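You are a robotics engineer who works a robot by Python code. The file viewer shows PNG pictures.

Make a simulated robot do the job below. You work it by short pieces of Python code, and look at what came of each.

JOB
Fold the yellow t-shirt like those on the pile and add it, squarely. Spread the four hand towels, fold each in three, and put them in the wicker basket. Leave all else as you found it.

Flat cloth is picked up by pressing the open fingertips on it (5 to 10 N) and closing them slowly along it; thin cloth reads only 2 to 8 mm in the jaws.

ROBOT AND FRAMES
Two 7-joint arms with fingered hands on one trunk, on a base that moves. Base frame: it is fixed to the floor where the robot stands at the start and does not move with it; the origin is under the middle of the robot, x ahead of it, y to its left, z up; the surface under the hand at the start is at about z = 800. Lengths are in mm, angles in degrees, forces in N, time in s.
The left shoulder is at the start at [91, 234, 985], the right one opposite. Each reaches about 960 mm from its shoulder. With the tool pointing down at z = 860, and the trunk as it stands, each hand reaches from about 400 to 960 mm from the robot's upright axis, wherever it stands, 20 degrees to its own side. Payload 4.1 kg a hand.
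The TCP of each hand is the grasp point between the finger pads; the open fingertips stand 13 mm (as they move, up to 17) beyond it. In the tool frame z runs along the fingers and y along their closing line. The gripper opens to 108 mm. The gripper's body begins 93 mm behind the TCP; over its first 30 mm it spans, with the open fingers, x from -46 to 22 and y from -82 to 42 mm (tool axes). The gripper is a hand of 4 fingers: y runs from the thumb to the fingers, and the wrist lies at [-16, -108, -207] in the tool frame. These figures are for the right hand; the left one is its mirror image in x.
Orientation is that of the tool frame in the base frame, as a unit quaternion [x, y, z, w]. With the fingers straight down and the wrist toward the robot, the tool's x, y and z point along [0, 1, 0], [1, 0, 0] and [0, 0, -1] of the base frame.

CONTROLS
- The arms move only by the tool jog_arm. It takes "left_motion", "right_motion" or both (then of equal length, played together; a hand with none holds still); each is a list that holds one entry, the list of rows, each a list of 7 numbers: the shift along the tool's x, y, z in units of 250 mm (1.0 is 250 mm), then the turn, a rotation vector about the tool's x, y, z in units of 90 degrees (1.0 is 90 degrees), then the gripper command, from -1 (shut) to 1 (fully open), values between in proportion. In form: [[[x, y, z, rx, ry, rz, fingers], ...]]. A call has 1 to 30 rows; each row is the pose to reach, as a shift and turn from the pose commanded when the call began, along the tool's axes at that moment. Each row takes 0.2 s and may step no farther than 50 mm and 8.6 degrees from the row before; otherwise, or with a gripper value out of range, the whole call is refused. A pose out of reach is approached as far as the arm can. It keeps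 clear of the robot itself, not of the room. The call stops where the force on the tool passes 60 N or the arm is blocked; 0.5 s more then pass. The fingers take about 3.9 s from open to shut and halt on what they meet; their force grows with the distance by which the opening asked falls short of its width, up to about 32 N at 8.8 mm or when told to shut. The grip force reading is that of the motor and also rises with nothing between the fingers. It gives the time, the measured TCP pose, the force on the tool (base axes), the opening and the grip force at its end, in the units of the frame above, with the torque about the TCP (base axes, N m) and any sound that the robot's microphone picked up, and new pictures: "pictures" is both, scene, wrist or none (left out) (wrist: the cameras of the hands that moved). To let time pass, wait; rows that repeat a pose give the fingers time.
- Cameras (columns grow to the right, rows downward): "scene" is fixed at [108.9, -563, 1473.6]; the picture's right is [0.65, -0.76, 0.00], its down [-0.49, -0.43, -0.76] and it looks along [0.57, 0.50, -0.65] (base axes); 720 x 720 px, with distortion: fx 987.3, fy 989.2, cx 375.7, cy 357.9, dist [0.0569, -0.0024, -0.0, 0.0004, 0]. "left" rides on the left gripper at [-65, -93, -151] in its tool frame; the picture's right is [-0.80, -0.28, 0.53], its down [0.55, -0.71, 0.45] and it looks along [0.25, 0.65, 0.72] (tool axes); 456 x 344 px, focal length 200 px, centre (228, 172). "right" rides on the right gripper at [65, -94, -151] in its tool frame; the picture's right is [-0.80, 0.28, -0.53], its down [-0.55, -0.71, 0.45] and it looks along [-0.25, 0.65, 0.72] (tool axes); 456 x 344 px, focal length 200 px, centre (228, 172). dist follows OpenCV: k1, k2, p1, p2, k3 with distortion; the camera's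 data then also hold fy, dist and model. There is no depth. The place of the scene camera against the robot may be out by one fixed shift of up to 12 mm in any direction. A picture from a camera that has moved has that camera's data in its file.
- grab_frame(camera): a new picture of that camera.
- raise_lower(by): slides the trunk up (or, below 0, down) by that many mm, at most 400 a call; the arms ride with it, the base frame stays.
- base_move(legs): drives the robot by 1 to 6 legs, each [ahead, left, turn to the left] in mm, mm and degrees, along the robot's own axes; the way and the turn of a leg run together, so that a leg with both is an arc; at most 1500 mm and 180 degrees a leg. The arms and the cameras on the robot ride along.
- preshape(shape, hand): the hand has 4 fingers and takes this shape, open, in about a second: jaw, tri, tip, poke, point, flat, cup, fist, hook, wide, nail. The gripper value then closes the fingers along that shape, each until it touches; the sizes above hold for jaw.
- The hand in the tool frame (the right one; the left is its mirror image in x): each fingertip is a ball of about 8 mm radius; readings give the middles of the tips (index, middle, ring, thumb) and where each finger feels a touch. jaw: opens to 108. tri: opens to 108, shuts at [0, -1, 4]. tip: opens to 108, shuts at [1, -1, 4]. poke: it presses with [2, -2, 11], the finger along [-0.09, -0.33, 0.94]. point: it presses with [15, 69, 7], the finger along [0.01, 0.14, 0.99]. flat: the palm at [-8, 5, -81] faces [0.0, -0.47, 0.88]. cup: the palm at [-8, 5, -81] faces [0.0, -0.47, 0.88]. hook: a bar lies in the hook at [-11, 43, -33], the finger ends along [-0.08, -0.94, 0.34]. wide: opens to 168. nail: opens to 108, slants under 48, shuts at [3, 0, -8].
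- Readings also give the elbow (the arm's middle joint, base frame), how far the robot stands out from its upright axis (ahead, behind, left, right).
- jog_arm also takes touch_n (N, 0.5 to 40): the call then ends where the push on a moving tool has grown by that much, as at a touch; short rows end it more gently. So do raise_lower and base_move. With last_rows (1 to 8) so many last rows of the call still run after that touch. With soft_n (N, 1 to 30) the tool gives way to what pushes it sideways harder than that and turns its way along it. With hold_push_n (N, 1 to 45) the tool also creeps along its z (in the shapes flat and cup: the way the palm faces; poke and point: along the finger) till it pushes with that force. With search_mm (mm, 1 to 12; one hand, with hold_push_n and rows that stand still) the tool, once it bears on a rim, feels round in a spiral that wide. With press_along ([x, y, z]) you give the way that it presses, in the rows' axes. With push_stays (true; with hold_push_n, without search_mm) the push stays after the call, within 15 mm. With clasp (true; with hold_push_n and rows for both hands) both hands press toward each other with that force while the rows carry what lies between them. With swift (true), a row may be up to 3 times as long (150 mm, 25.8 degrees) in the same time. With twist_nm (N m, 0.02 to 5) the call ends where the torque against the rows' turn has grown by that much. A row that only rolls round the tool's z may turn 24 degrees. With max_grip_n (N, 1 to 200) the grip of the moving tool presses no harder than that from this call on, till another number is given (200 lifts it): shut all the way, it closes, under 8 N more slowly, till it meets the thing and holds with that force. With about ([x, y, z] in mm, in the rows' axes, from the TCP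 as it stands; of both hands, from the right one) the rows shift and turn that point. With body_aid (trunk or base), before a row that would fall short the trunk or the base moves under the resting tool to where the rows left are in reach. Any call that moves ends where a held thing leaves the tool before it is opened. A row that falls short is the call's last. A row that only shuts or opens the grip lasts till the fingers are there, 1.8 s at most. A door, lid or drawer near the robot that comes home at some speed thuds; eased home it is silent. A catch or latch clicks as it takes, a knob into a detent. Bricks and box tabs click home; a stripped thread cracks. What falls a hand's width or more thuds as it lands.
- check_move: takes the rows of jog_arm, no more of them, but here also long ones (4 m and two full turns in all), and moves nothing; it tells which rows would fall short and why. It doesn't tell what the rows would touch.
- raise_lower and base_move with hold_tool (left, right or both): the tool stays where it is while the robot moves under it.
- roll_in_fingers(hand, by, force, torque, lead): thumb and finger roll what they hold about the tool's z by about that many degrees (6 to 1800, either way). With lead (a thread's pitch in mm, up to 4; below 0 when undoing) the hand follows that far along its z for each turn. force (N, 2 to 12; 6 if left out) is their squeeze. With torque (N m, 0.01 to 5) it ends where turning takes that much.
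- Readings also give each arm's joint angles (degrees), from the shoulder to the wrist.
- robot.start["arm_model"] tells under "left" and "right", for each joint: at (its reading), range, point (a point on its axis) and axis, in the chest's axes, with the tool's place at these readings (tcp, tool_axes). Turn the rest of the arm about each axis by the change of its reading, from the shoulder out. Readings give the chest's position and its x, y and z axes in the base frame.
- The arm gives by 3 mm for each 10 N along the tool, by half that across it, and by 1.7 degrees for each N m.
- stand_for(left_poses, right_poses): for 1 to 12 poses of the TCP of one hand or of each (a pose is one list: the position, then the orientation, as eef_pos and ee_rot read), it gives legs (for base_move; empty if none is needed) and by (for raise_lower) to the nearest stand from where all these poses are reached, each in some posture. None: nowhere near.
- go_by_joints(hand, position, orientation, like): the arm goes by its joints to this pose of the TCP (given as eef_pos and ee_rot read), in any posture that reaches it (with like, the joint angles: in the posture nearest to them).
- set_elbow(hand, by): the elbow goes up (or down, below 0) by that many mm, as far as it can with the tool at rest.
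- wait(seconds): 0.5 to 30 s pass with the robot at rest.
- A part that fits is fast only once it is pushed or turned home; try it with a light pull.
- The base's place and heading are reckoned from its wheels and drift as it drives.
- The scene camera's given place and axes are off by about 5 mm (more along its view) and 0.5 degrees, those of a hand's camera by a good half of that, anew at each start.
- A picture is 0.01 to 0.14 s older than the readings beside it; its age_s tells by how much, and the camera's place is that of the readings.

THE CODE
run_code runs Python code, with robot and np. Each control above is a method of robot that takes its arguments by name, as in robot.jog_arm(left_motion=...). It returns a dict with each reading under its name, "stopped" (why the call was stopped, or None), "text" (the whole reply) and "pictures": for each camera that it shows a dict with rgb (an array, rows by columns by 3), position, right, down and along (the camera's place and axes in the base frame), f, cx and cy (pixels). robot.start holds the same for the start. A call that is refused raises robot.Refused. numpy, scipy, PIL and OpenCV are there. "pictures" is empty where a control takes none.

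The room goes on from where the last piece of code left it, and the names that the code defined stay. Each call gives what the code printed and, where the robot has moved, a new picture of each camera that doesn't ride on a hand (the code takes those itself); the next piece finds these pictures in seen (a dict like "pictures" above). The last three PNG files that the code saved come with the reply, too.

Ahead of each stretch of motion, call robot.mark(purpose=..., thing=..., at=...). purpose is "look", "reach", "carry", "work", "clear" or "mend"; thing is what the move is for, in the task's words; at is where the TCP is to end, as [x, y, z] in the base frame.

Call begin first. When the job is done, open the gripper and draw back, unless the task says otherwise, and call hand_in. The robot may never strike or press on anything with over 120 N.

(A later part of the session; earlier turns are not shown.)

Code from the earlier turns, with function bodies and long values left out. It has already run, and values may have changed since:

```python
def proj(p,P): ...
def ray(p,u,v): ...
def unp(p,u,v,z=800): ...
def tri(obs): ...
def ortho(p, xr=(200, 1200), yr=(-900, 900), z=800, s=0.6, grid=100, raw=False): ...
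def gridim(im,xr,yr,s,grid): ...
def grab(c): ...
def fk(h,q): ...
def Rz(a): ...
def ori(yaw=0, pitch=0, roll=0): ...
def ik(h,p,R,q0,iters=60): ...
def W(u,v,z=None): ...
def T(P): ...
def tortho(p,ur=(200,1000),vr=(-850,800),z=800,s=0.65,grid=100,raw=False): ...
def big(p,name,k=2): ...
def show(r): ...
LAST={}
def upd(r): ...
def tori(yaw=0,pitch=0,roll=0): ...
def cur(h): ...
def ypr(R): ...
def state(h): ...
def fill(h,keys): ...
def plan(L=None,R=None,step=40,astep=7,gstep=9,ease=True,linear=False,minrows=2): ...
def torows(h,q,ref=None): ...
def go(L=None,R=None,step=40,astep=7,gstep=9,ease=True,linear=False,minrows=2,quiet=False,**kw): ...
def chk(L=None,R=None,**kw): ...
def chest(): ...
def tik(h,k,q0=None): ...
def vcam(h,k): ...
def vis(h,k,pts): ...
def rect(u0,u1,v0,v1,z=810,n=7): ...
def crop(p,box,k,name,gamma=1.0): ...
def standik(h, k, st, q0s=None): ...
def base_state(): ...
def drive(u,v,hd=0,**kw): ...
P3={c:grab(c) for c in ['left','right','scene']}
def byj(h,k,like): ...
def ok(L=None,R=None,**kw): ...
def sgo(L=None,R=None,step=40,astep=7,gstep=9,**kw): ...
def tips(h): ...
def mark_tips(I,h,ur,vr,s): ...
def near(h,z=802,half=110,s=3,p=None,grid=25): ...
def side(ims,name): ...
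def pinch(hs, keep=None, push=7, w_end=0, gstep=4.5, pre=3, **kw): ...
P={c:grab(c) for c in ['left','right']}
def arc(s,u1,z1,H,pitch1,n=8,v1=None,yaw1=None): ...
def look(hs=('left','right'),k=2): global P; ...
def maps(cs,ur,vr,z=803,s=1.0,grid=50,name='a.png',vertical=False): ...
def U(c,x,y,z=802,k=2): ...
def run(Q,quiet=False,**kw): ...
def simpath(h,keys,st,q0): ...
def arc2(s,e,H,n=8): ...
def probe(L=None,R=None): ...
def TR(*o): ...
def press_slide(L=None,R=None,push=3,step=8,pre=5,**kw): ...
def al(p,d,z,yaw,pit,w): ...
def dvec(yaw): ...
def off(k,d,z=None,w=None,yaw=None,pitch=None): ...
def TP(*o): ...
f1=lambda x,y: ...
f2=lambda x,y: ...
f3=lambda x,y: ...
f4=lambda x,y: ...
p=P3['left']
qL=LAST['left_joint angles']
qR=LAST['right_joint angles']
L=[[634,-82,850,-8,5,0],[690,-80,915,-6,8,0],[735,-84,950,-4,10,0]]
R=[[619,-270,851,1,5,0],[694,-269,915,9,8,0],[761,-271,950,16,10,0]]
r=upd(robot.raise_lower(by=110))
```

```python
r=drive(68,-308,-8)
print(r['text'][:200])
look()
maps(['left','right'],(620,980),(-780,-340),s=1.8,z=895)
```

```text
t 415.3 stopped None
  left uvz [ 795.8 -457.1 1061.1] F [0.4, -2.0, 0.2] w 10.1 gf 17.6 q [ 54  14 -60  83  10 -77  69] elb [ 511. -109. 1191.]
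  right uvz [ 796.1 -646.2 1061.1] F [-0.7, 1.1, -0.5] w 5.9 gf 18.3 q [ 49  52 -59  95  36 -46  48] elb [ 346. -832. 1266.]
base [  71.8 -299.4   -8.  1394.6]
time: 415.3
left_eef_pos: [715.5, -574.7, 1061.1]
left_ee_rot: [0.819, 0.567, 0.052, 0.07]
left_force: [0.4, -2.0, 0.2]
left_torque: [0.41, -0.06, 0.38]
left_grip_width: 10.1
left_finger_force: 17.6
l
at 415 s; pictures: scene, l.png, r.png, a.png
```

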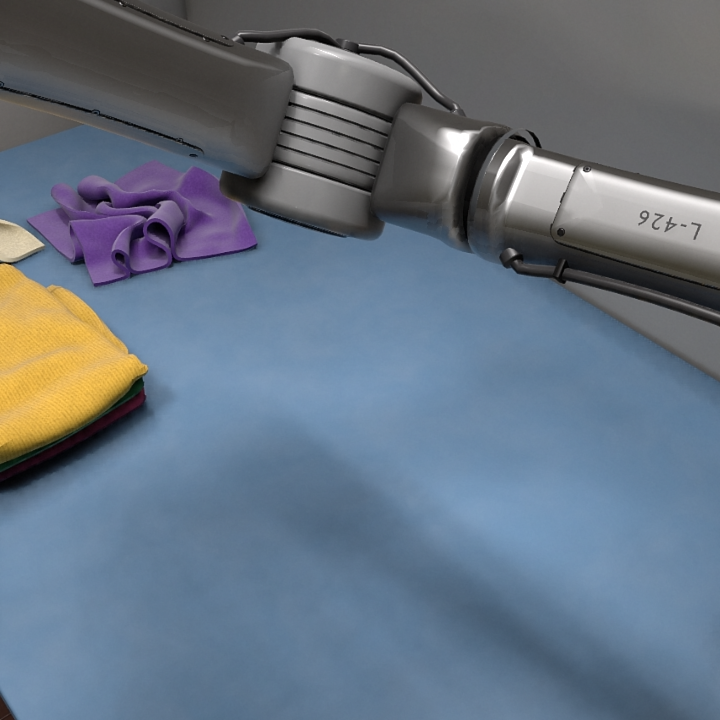

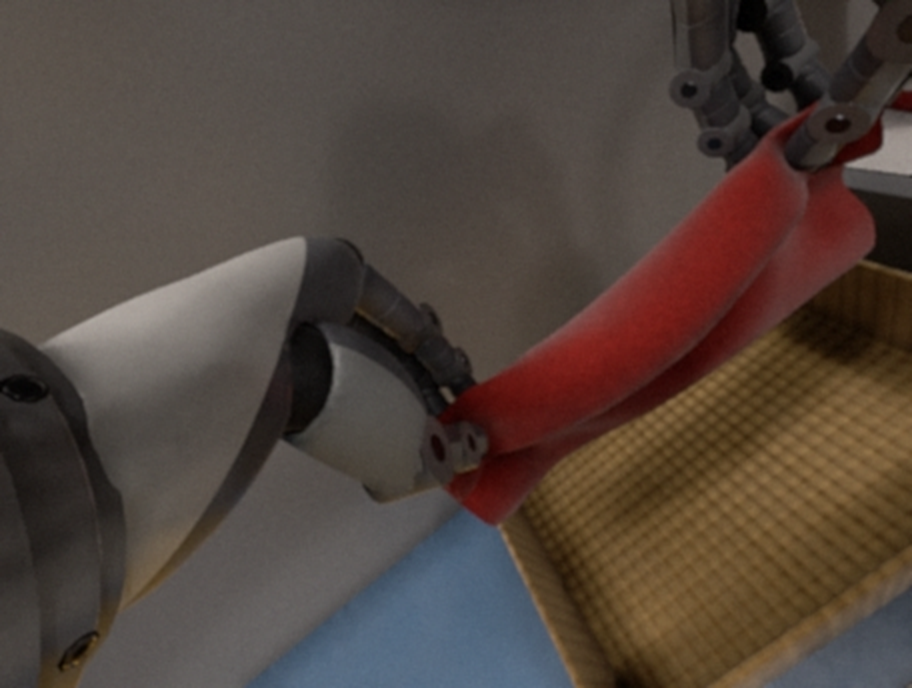

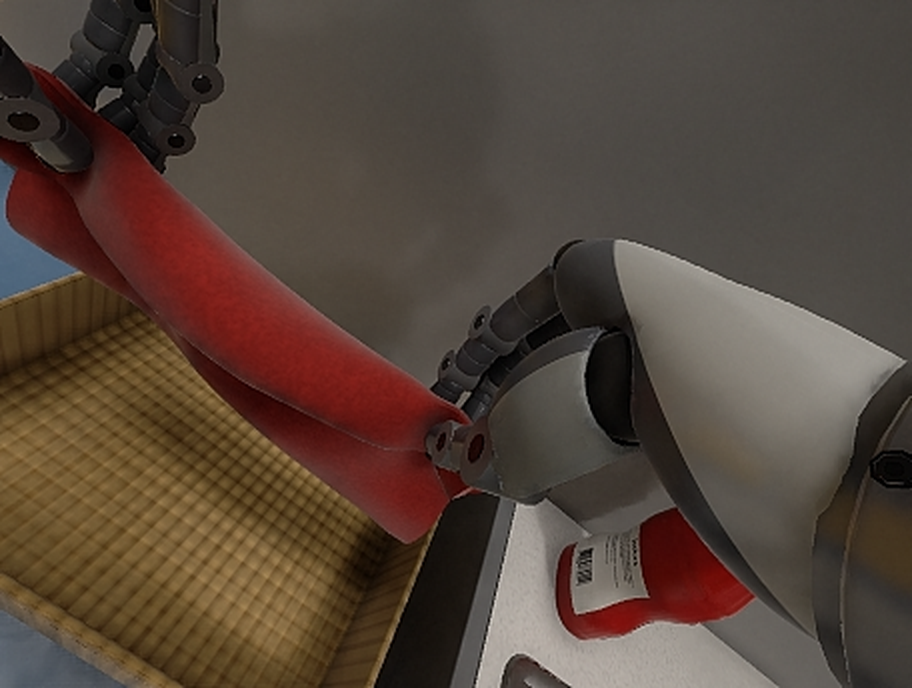

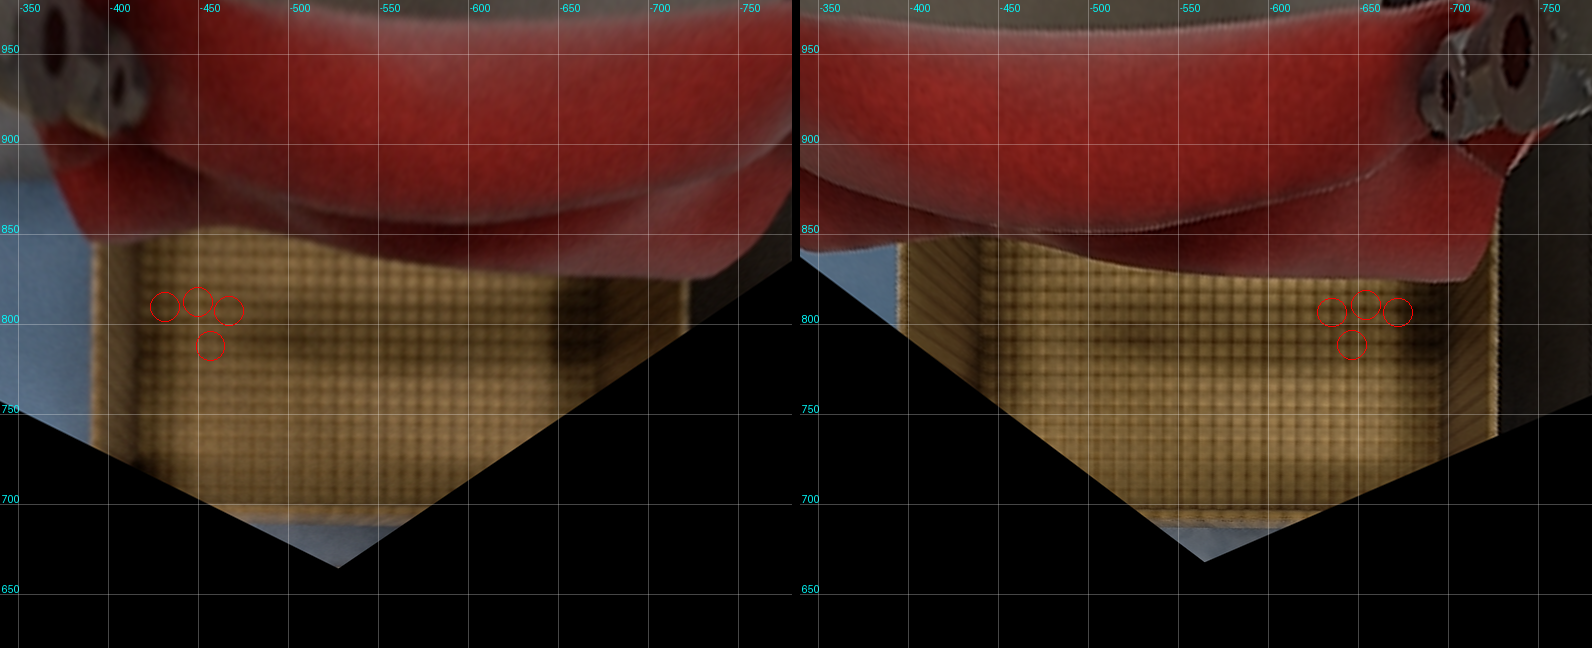

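```python
r=upd(robot.set_elbow(hand='right',by=90)); show(r)
L=[[830,-461,1010,-14,10,0],[852,-463,935,-14,10,0]]
R=[[830,-650,1010,10,10,0],[852,-652,935,10,10,0]]
sgo(L,R,step=[28,25])
look()
maps(['left','right'],(660,960),(-760,-360),s=2,z=807)
```

```text
t 416.7 stopped None
  left uvz [ 795.7 -457.2 1061. ] F [1.1, -1.2, -0.2] w 10.1 gf 18.1 q [ 54  14 -60  83  10 -77  69] elb [ 511. -109. 1191.]
  right uvz [ 796.2 -646.6 1061.2] F [0.0, -0.9, -0.5] w 5.0 gf 17.6 q [ 66  59 -90  94  30 -32  72] elb [ 372. -842. 1360.]
t 418.6 stopped None
  left uvz [ 852.  -463.2  935.3] F [0.2, -1.1, 0.6] w 10.1 gf 18.0 q [ 54   6 -64  52   8 -50  69] elb [ 492. -159. 1177.]
  right uvz [ 852.  -651.7  935.4] F [0.3, 1.6, 0.2] w 4.2 gf 17.7 q [ 59  42 -89  64  31 -17  64] elb [ 409. -770. 1267.]
at 419 s; pictures: scene, l.png, r.png, a.png
```

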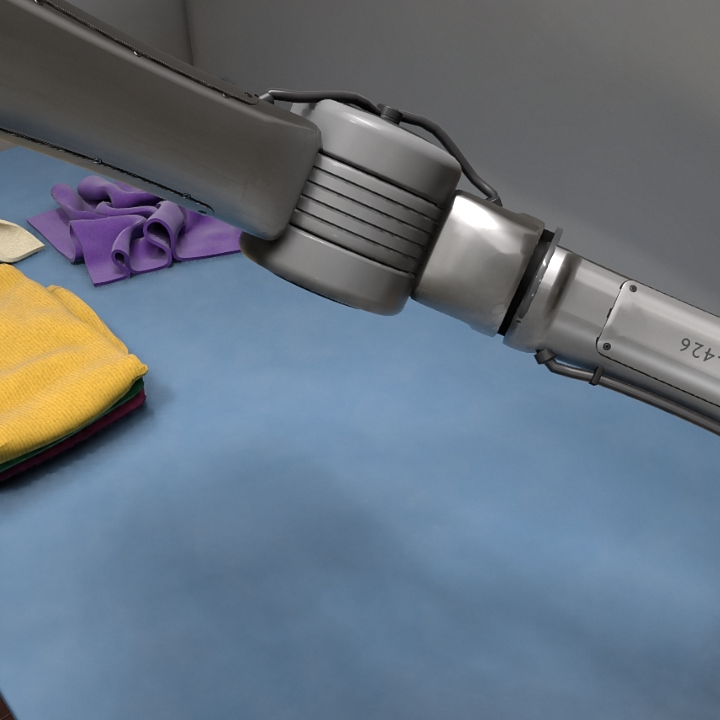

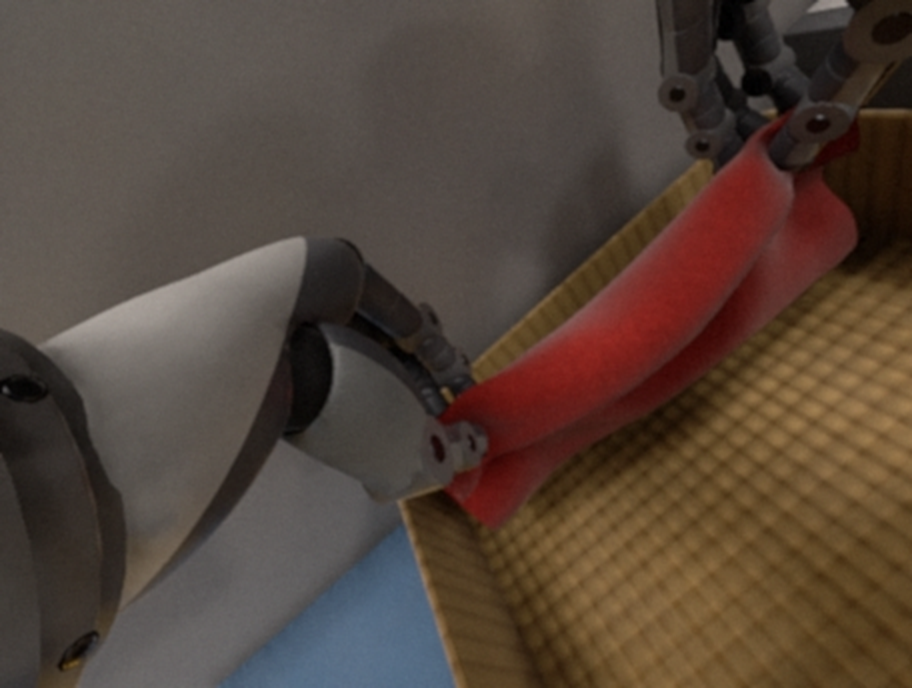

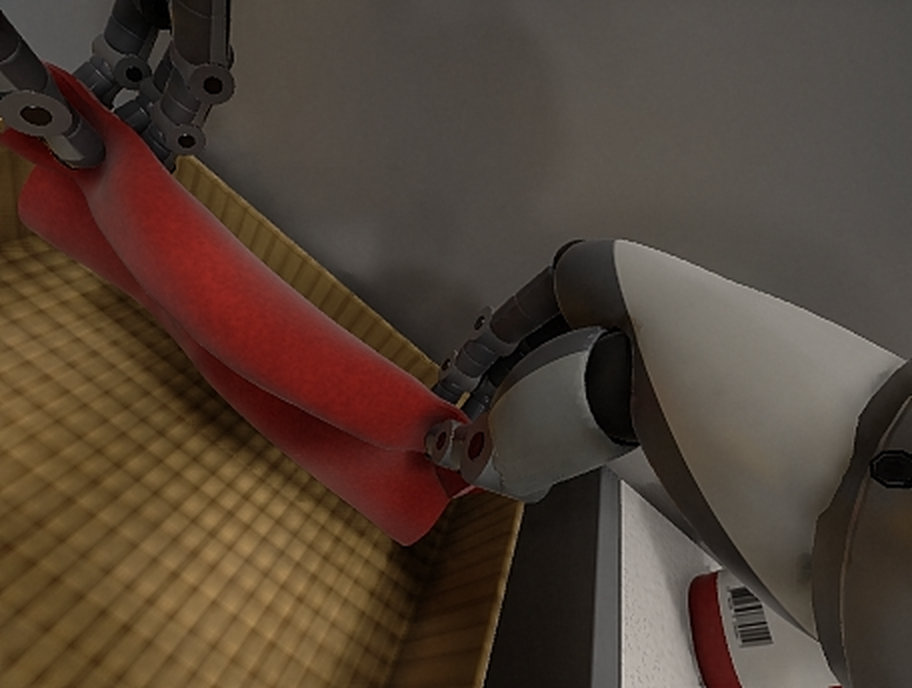

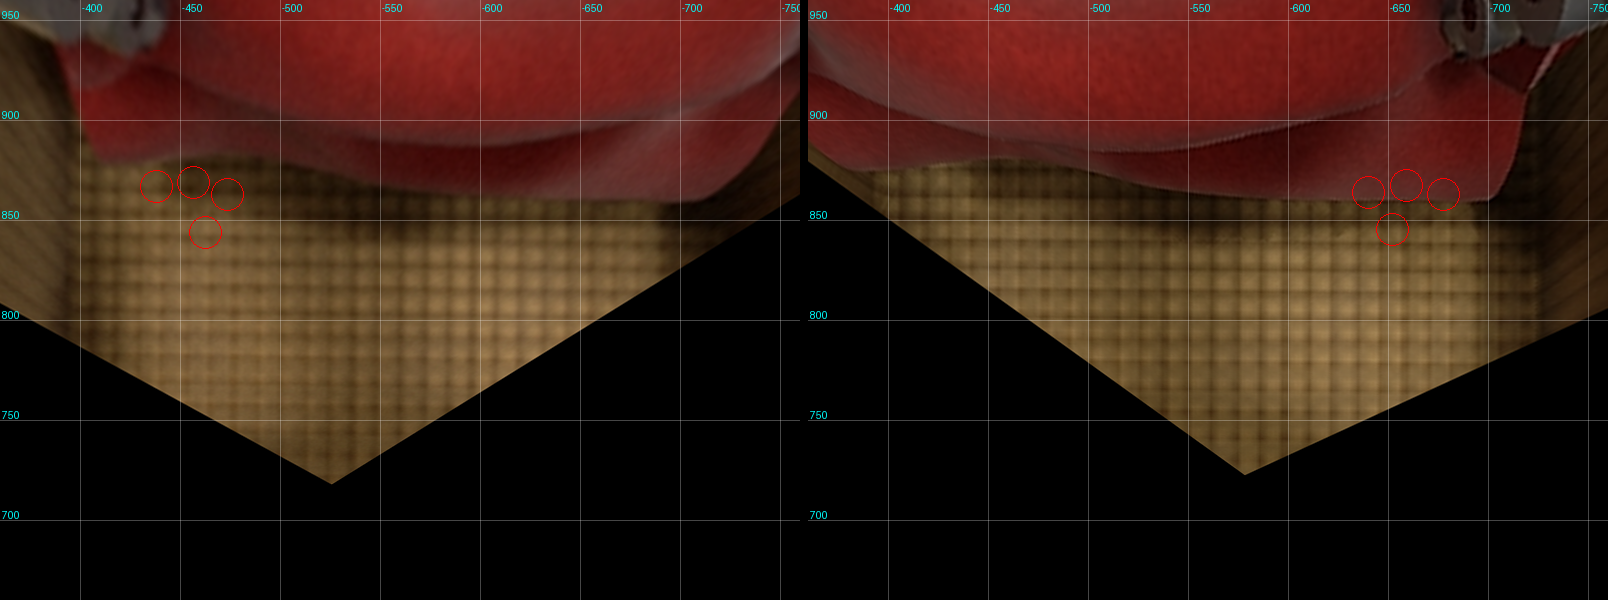

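```python
L=[[860,-464,912,-14,10,0],[845,-464,890,-14,9,0],[808,-464,856,-12,6,0],[786,-464,836,-12,3,0]]
R=[[860,-653,912,10,10,0],[845,-653,890,10,9,0],[808,-653,856,10,6,0],[786,-653,836,10,3,0]]
sgo(L,R,step=[15,14,15,12])
robot.mark(purpose='clear',thing='folded red hand towel in the basket',at=list(W(700,-540,1010)))
sl,sr=state('left'),state('right')
L=[off(sl,-6,838,40,pitch=0),off(sl,-4,880,42,pitch=-4),[765,-455,960,-20,-8,0,44],[720,-430,1010,-30,-12,0,44]]
R=[off(sr,-6,838,40,pitch=0),off(sr,-4,880,42,pitch=-4),[765,-650,960,14,-6,0,44],[720,-640,1020,20,-8,0,44]]
sgo(L,R,step=[15,20,35,35],gstep=7)
look()
maps(['left','right'],(660,960),(-760,-360),s=2,z=820)
```

```text
t 421.7 stopped None
  left uvz [ 786.8 -463.4  835.6] F [0.9, -1.5, 0.3] w 9.8 gf 17.7 q [ 48   0 -66  44   6 -48  72] elb [ 452. -180. 1138.]
  right uvz [ 786.8 -653.1  836.4] F [0.4, 1.3, 1.9] w 3.9 gf 18.2 q [ 52  39 -91  61  29 -16  65] elb [ 389. -763. 1222.]
t 425.8 stopped None
  left uvz [ 719.  -430.5 1010.1] F [-0.1, -1.2, 2.0] w 42.6 gf 0.0 q [ 53  17 -57  88  35 -81  47] elb [ 509.  -84. 1187.]
  right uvz [ 718.9 -639.  1019.8] F [0.0, 1.5, -0.6] w 42.6 gf 0.1 q [  82   59 -112  100   59  -27   53] elb [ 398. -821. 1433.]
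at 426 s; pictures: scene, l.png, r.png, a.png
```

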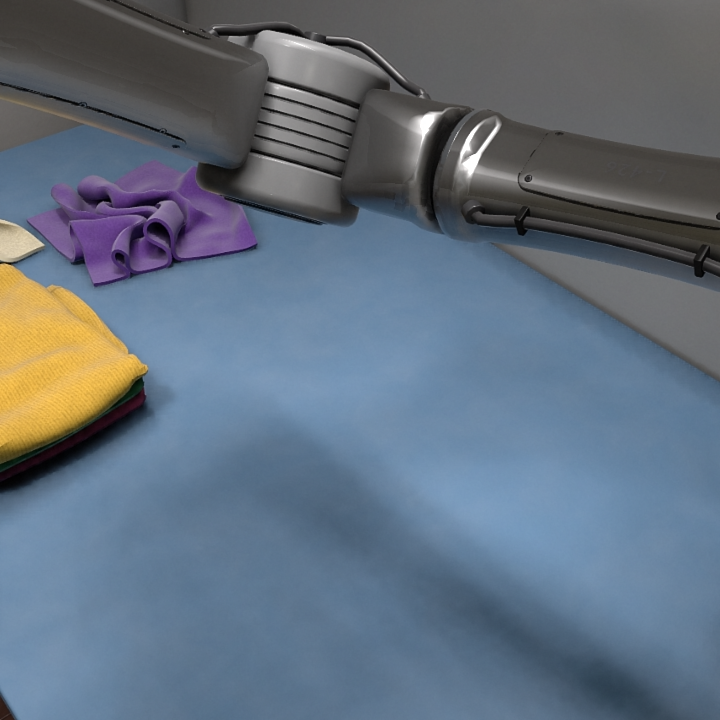

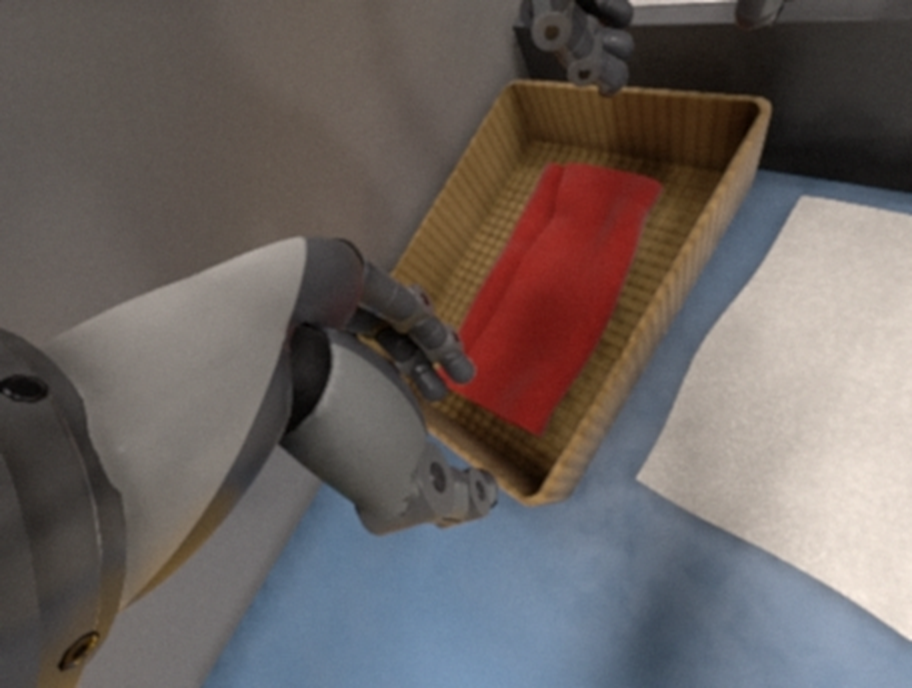

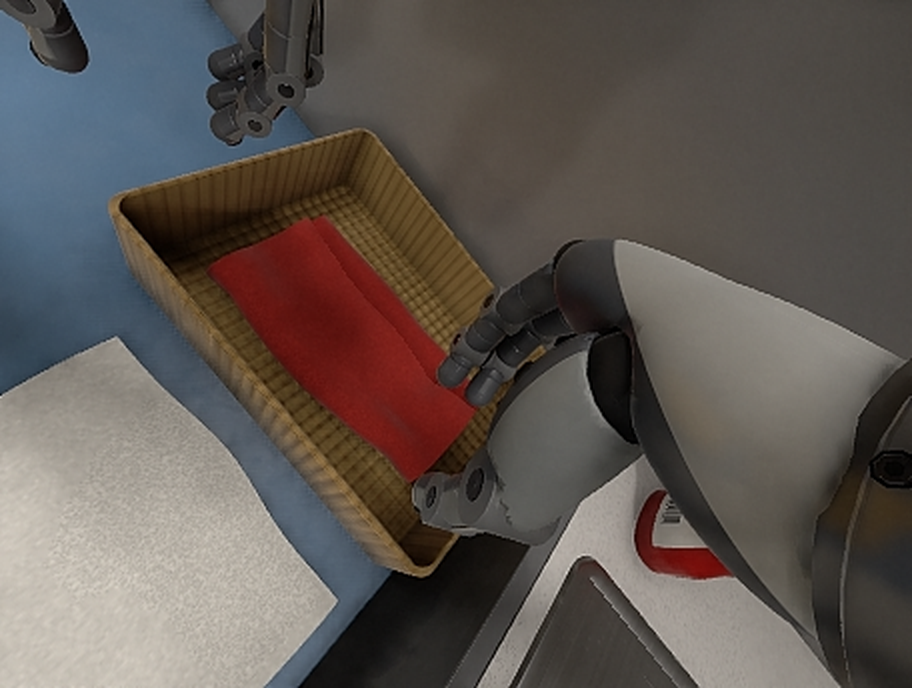

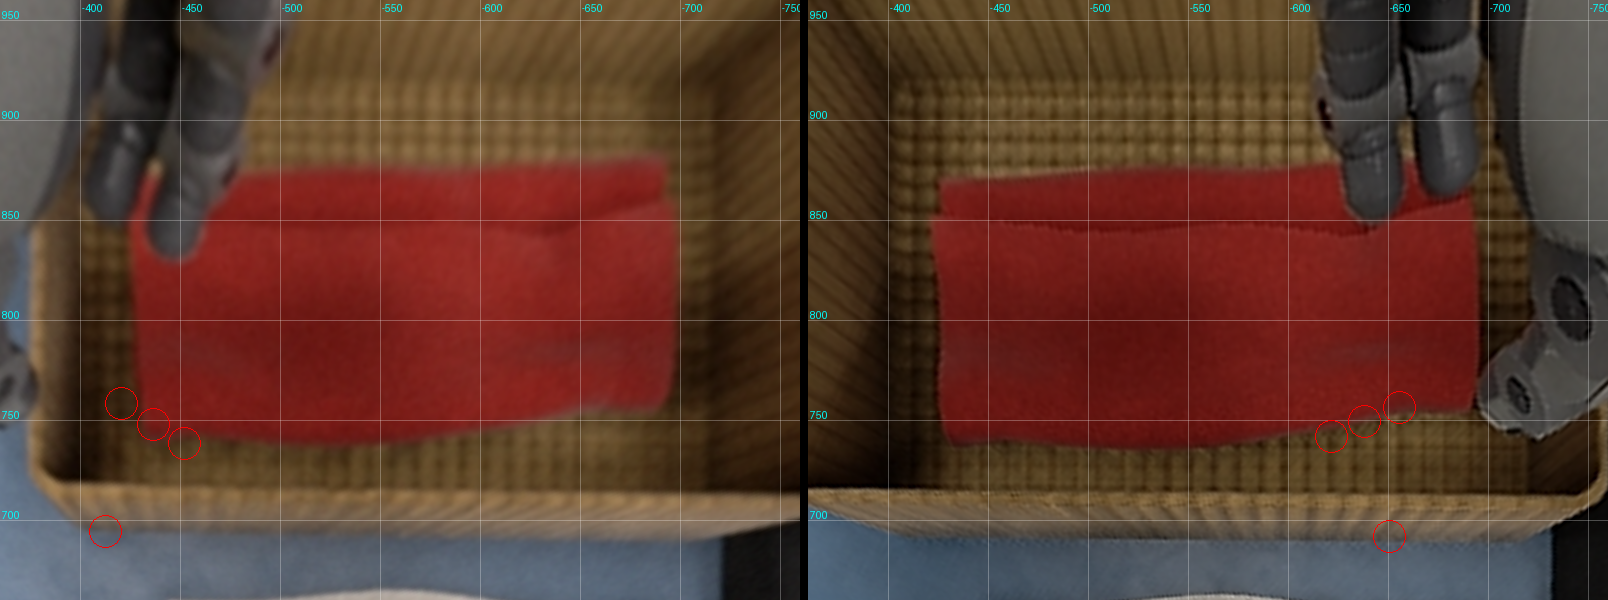

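```python
BASKET1=dict(P)
maps(['left','right'],(230,720),(-780,-340),s=1.6,z=802)
st=base_state(); print(st)
qL=LAST['left_joint angles']; qR=LAST['right_joint angles']
simpath('left',[[600,-440,900,-70,0,0],[570,-462,815,-80,2,0],[700,-110,815,-80,2,0],[760,-105,815,-8,2,0],[600,-105,831,-8,16,0],[590,-105,828,-8,-12,0],[440,-105,815,-12,2,0],[590,-105,835,-8,-14,0]],st,qL)
simpath('right',[[420,-500,950,60,0,0],[350,-462,815,75,2,0],[480,-110,815,75,2,0],[760,-325,815,2,2,0],[600,-325,831,2,16,0],[590,-325,828,2,-12,0],[440,-325,815,5,2,0],[590,-325,835,2,-14,0]],st,qR)
```

```text
[  71.75348818 -299.20141533   -7.97102788 1395.2       ]
   left [ 600 -440  900  -70    0    0] [ 40  23 -70  97  35 -52  18] 0 [ 457.  -14. 1131.]
   left [ 570 -462  815  -80    2    0] [ 39  19 -77  85  39 -38   5] 0 [ 442.  -42. 1113.]
   left [ 700 -110  815  -80    2    0] [ 44  51 -75  78 110 -32 -63] 0 [ 461.  139. 1232.]
   left [ 760 -105  815   -8    2    0] [ 21  34 -45  80  10 -45  52] 0 [ 363.   92. 1100.]
   left [ 600 -105  831   -8   16    0] [ -8  33 -37 102 -27 -40  65] 0 [ 174.  123. 1064.]
   left [ 590 -105  828   -8  -12    0] [  8  41 -46 108  14 -67  54] 0 [ 285.  150. 1099.]
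   left [ 440 -105  815  -12    2    0] [-19  41 -47 117 -23 -50  63] 0 [ 108.  171. 1103.]
   left [ 590 -105  835   -8  -14    0] [ 10  42 -47 108  17 -69  54] 0 [ 295.  152. 1105.]
   right [ 420 -500  950   60    0    0] [  52   67 -108  132    4  -28   52] 0 [ 286. -883. 1321.]
   right [ 350 -462  815   75    2    0] [  37   55 -109  114   -9  -18   43] 0 [ 268. -845. 1212.]
   right [ 480 -110  815   75    2    0] [  56    3 -109   81   21  -28   47] 0 [ 428. -529. 1167.]
   right [ 760 -325  815    2    2    0] [ 48   5 -79  52  11 -46  77] 0 [ 403. -550. 1138.]
   right [ 600 -325  831    2   16    0] [ 29  18 -83  86 -25 -65  94] 0 [ 299. -642. 1073.]
   right [ 590 -325  828    2  -12    0] [ 37  16 -77  89  15 -73  75] 0 [ 350. -628. 1103.]
   right [ 440 -325  815    5    2    0] [ 21  23 -90 104 -19 -77  88] 0 [ 239. -673. 1057.]
   right [ 590 -325  835    2  -14    0] [ 38  16 -76  89  18 -75  74] 0 [ 356. -628. 1107.]
at 426 s; pictures: a.png
```

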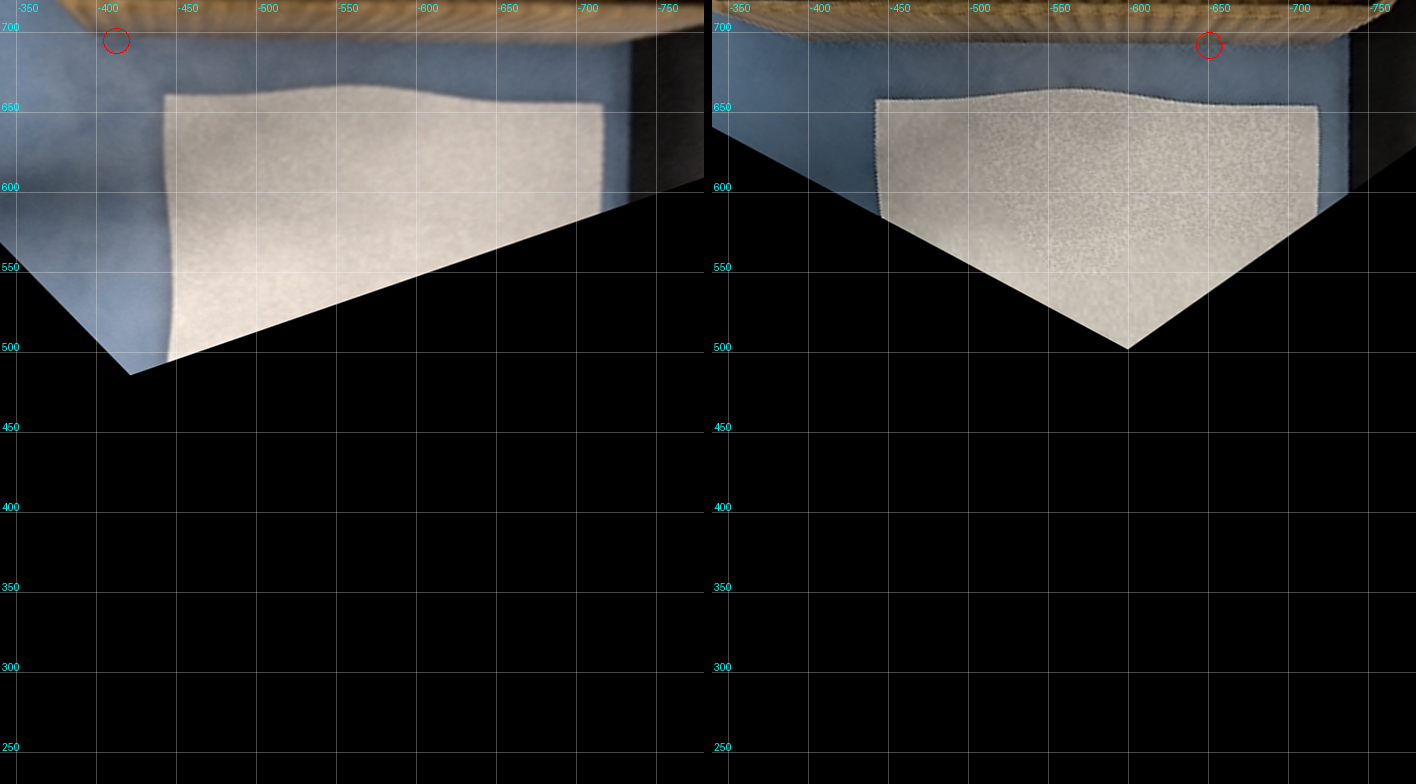

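```python
robot.mark(purpose='reach',thing='white hand towel, left side',at=list(W(462,-472,817)))
L=[[600,-450,975,-20,-5,0,80],[480,-470,870,-10,0,0,104],[462,-472,820,-8,1,0,104]]
simpath('left',[k[:6] for k in L]+[[470,-100,815,-8,1,0]],base_state(),LAST['left_joint angles'])
sgo(L,None,step=[40,38,20],gstep=12)
robot.mark(purpose='work',thing='white hand towel: slide it to the free middle',at=list(W(472,-95,815)))
assert ok([[472,-95,817,-8,1,0,104]])
r=press_slide([[472,-95,819,-8,1,0,104]],None,push=6,step=22,pre=4)
look()
maps(['scene','left','right'],(230,780),(-480,0),s=1.2,z=802)
```

```text
left [ 600 -450  975  -20   -5    0] [ 41  13 -66 103  13 -90  68] 0 [ 450.  -80. 1119.]
   left [ 480 -470  870  -10    0    0] [ 27   6 -81  96 -10 -90  87] 0 [ 355. -100. 1055.]
   left [ 462 -472  820   -8    1    0] [ 24   4 -85  88 -15 -85  93] 0 [ 333. -105. 1045.]
   left [ 470 -100  815   -8    1    0] [ 10  57 -81 115 -24 -60 101] 0 [ 283.  222. 1169.]
t 429.3 stopped None
  left uvz [ 463.1 -471.7  820.6] F [-0.6, -2.0, 1.4] w 102.8 gf 0.0 q [ 23   5 -84  89 -15 -86  92] elb [ 330. -103. 1042.]
  right uvz [ 718.7 -638.7 1019.7] F [0.6, 0.0, 0.6] w 42.6 gf 0.1 q [  83   58 -112   99   60  -27   52] elb [ 399. -821. 1432.]
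t 434.4 stopped None
  left uvz [472.3 -95.3 811.5] F [-0.5, -3.5, 5.3] w 101.6 gf 0.0 q [  3  56 -72 115 -24 -57  94] elb [ 245.  220. 1157.]
  right uvz [ 718.6 -637.8 1020. ] F [0.5, 0.8, -0.9] w 42.6 gf 0.1 q [  83   58 -112   99   60  -27   52] elb [ 399. -820. 1432.]
at 434 s; pictures: scene, l.png, r.png, a.png
```

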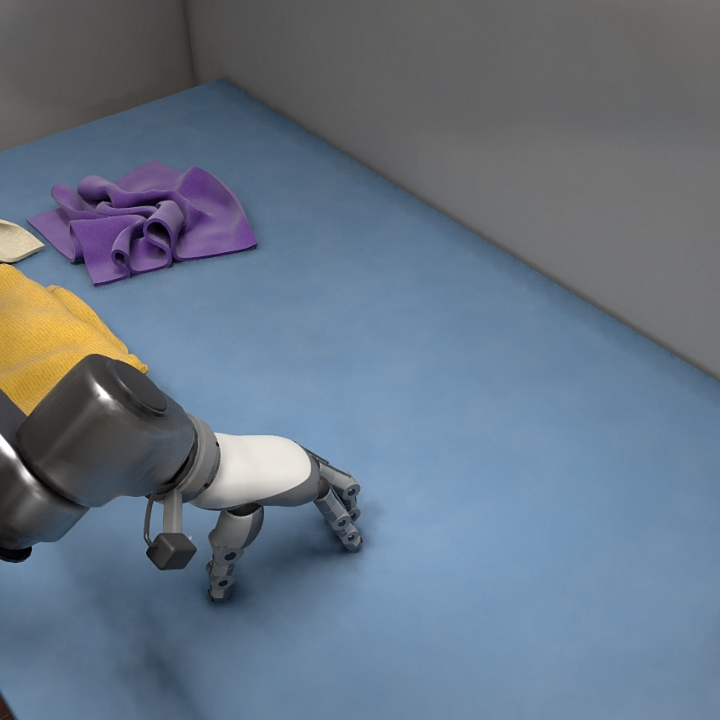

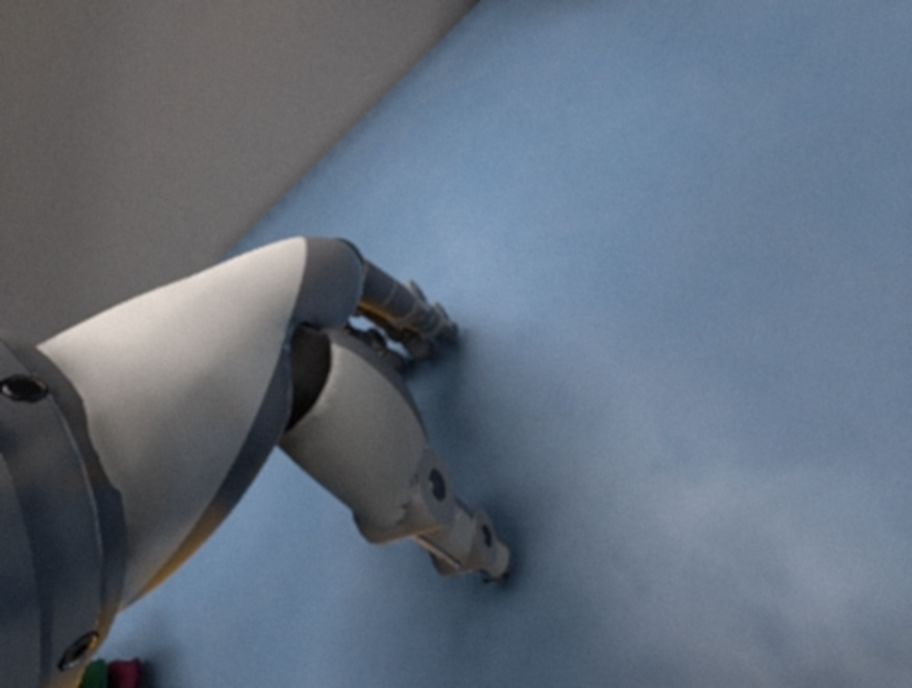

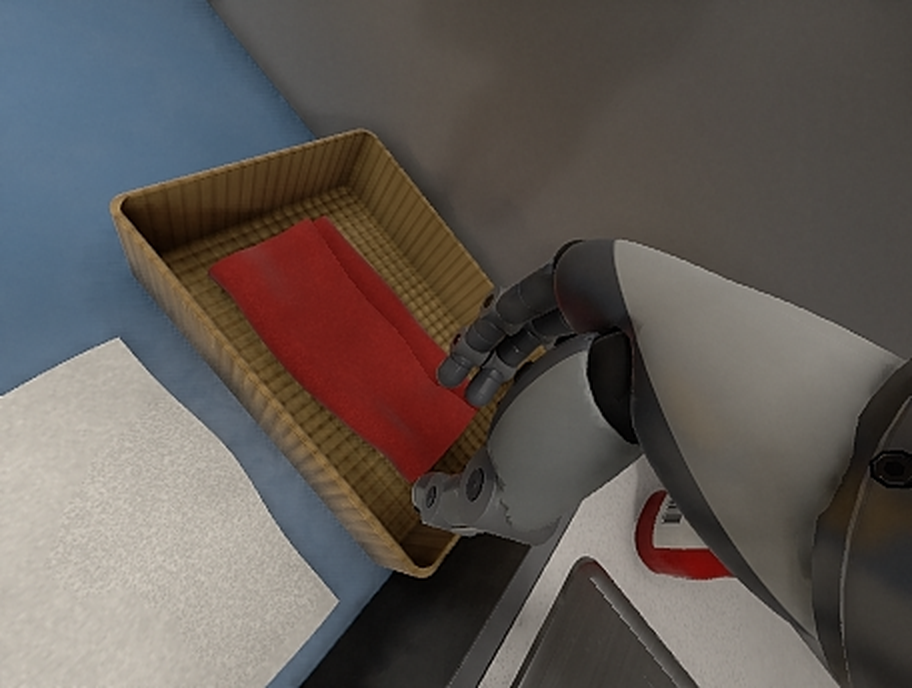

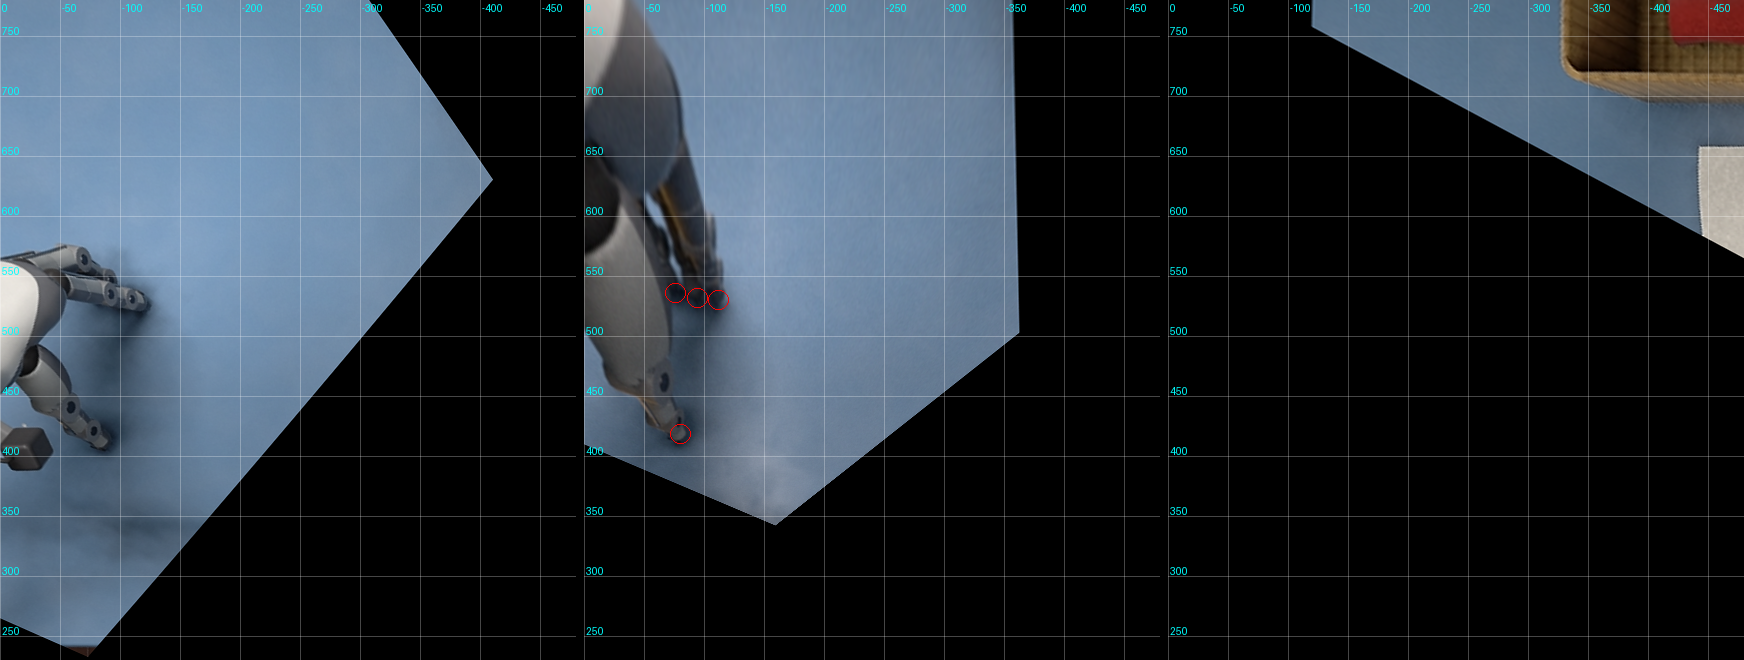

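```python
robot.mark(purpose='mend',thing='white hand towel, left side',at=list(W(462,-478,814)))
L=[[470,-130,845,-8,1,0,104],[464,-440,850,-8,1,0,104],[462,-477,830,-8,1,0,104],[462,-478,814,-8,1,0,104]]
sgo(L,None,step=[30,45,25,12])
r=run({'left':np.tile(state('left'),(3,1))},hold_push_n=6)
look(['left'])
```

```text
t 437.5 stopped None
  left uvz [ 462.9 -478.6  814.4] F [0.1, 0.1, 4.7] w 103.9 gf 0.0 q [ 20   3 -81  86 -18 -84  89] elb [ 310. -112. 1036.]
  right uvz [ 718.9 -638.  1020.1] F [-0.7, 2.4, -1.1] w 42.6 gf 0.2 q [  83   58 -112   99   60  -27   52] elb [ 399. -820. 1432.]
t 438.3 stopped None
  left uvz [ 462.7 -478.8  814.2] F [0.0, -0.1, 4.9] w 103.0 gf 0.0 q [ 20   3 -81  86 -18 -84  89] elb [ 310. -112. 1035.]
  right uvz [ 718.7 -638.4 1019.9] F [-0.9, 1.6, -0.5] w 42.6 gf 0.1 q [  83   58 -112   99   60  -27   52] elb [ 399. -820. 1432.]
at 438 s; pictures: scene, l.png
```

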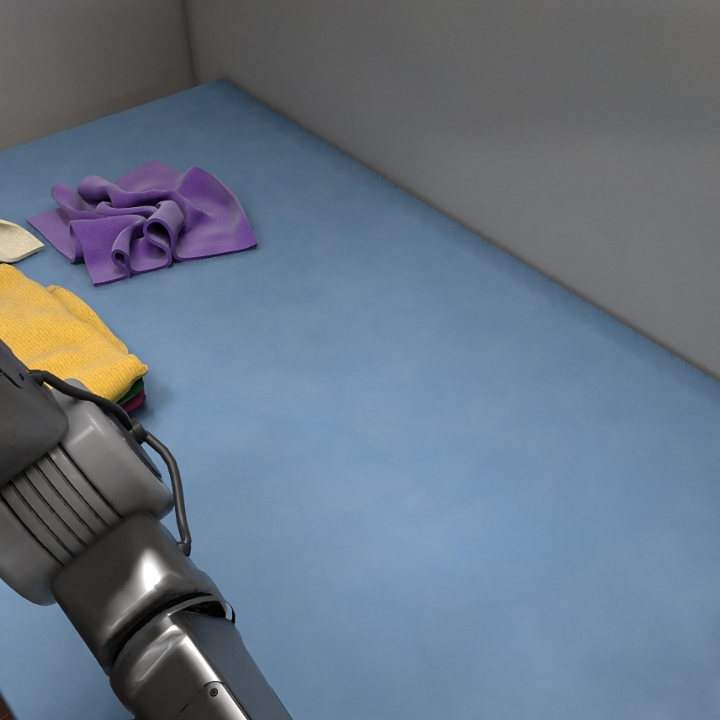

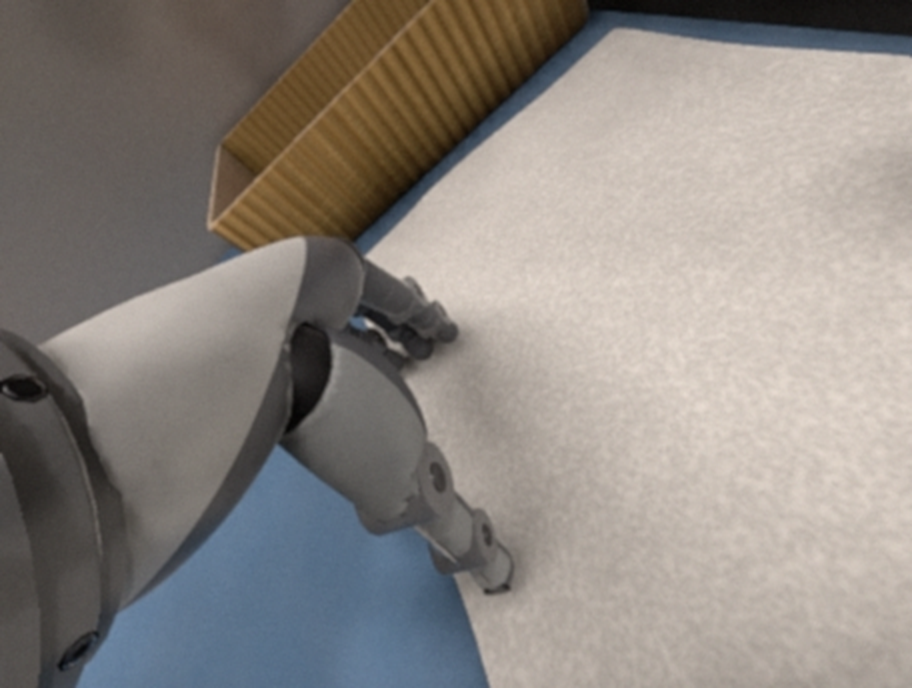

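```python
robot.mark(purpose='work',thing='white hand towel: slide it to the free middle',at=list(W(472,-100,814)))
r=press_slide([[472,-100,814,-8,1,0,104]],None,push=7,step=20,pre=1)
look()
maps(['scene','left','right'],(230,780),(-480,0),s=1.2,z=802)
```

```text
t 442.9 stopped None
  left uvz [470.2 -99.7 813.9] F [-0.4, -4.4, 6.4] w 100.0 gf 0.1 q [ -1  54 -67 116 -23 -57  89] elb [ 224.  213. 1145.]
  right uvz [ 718.8 -637.6 1020.2] F [-0.7, 1.0, -0.2] w 42.6 gf 0.1 q [  83   58 -112   99   60  -27   52] elb [ 400. -820. 1432.]
at 443 s; pictures: scene, l.png, r.png, a.png
```

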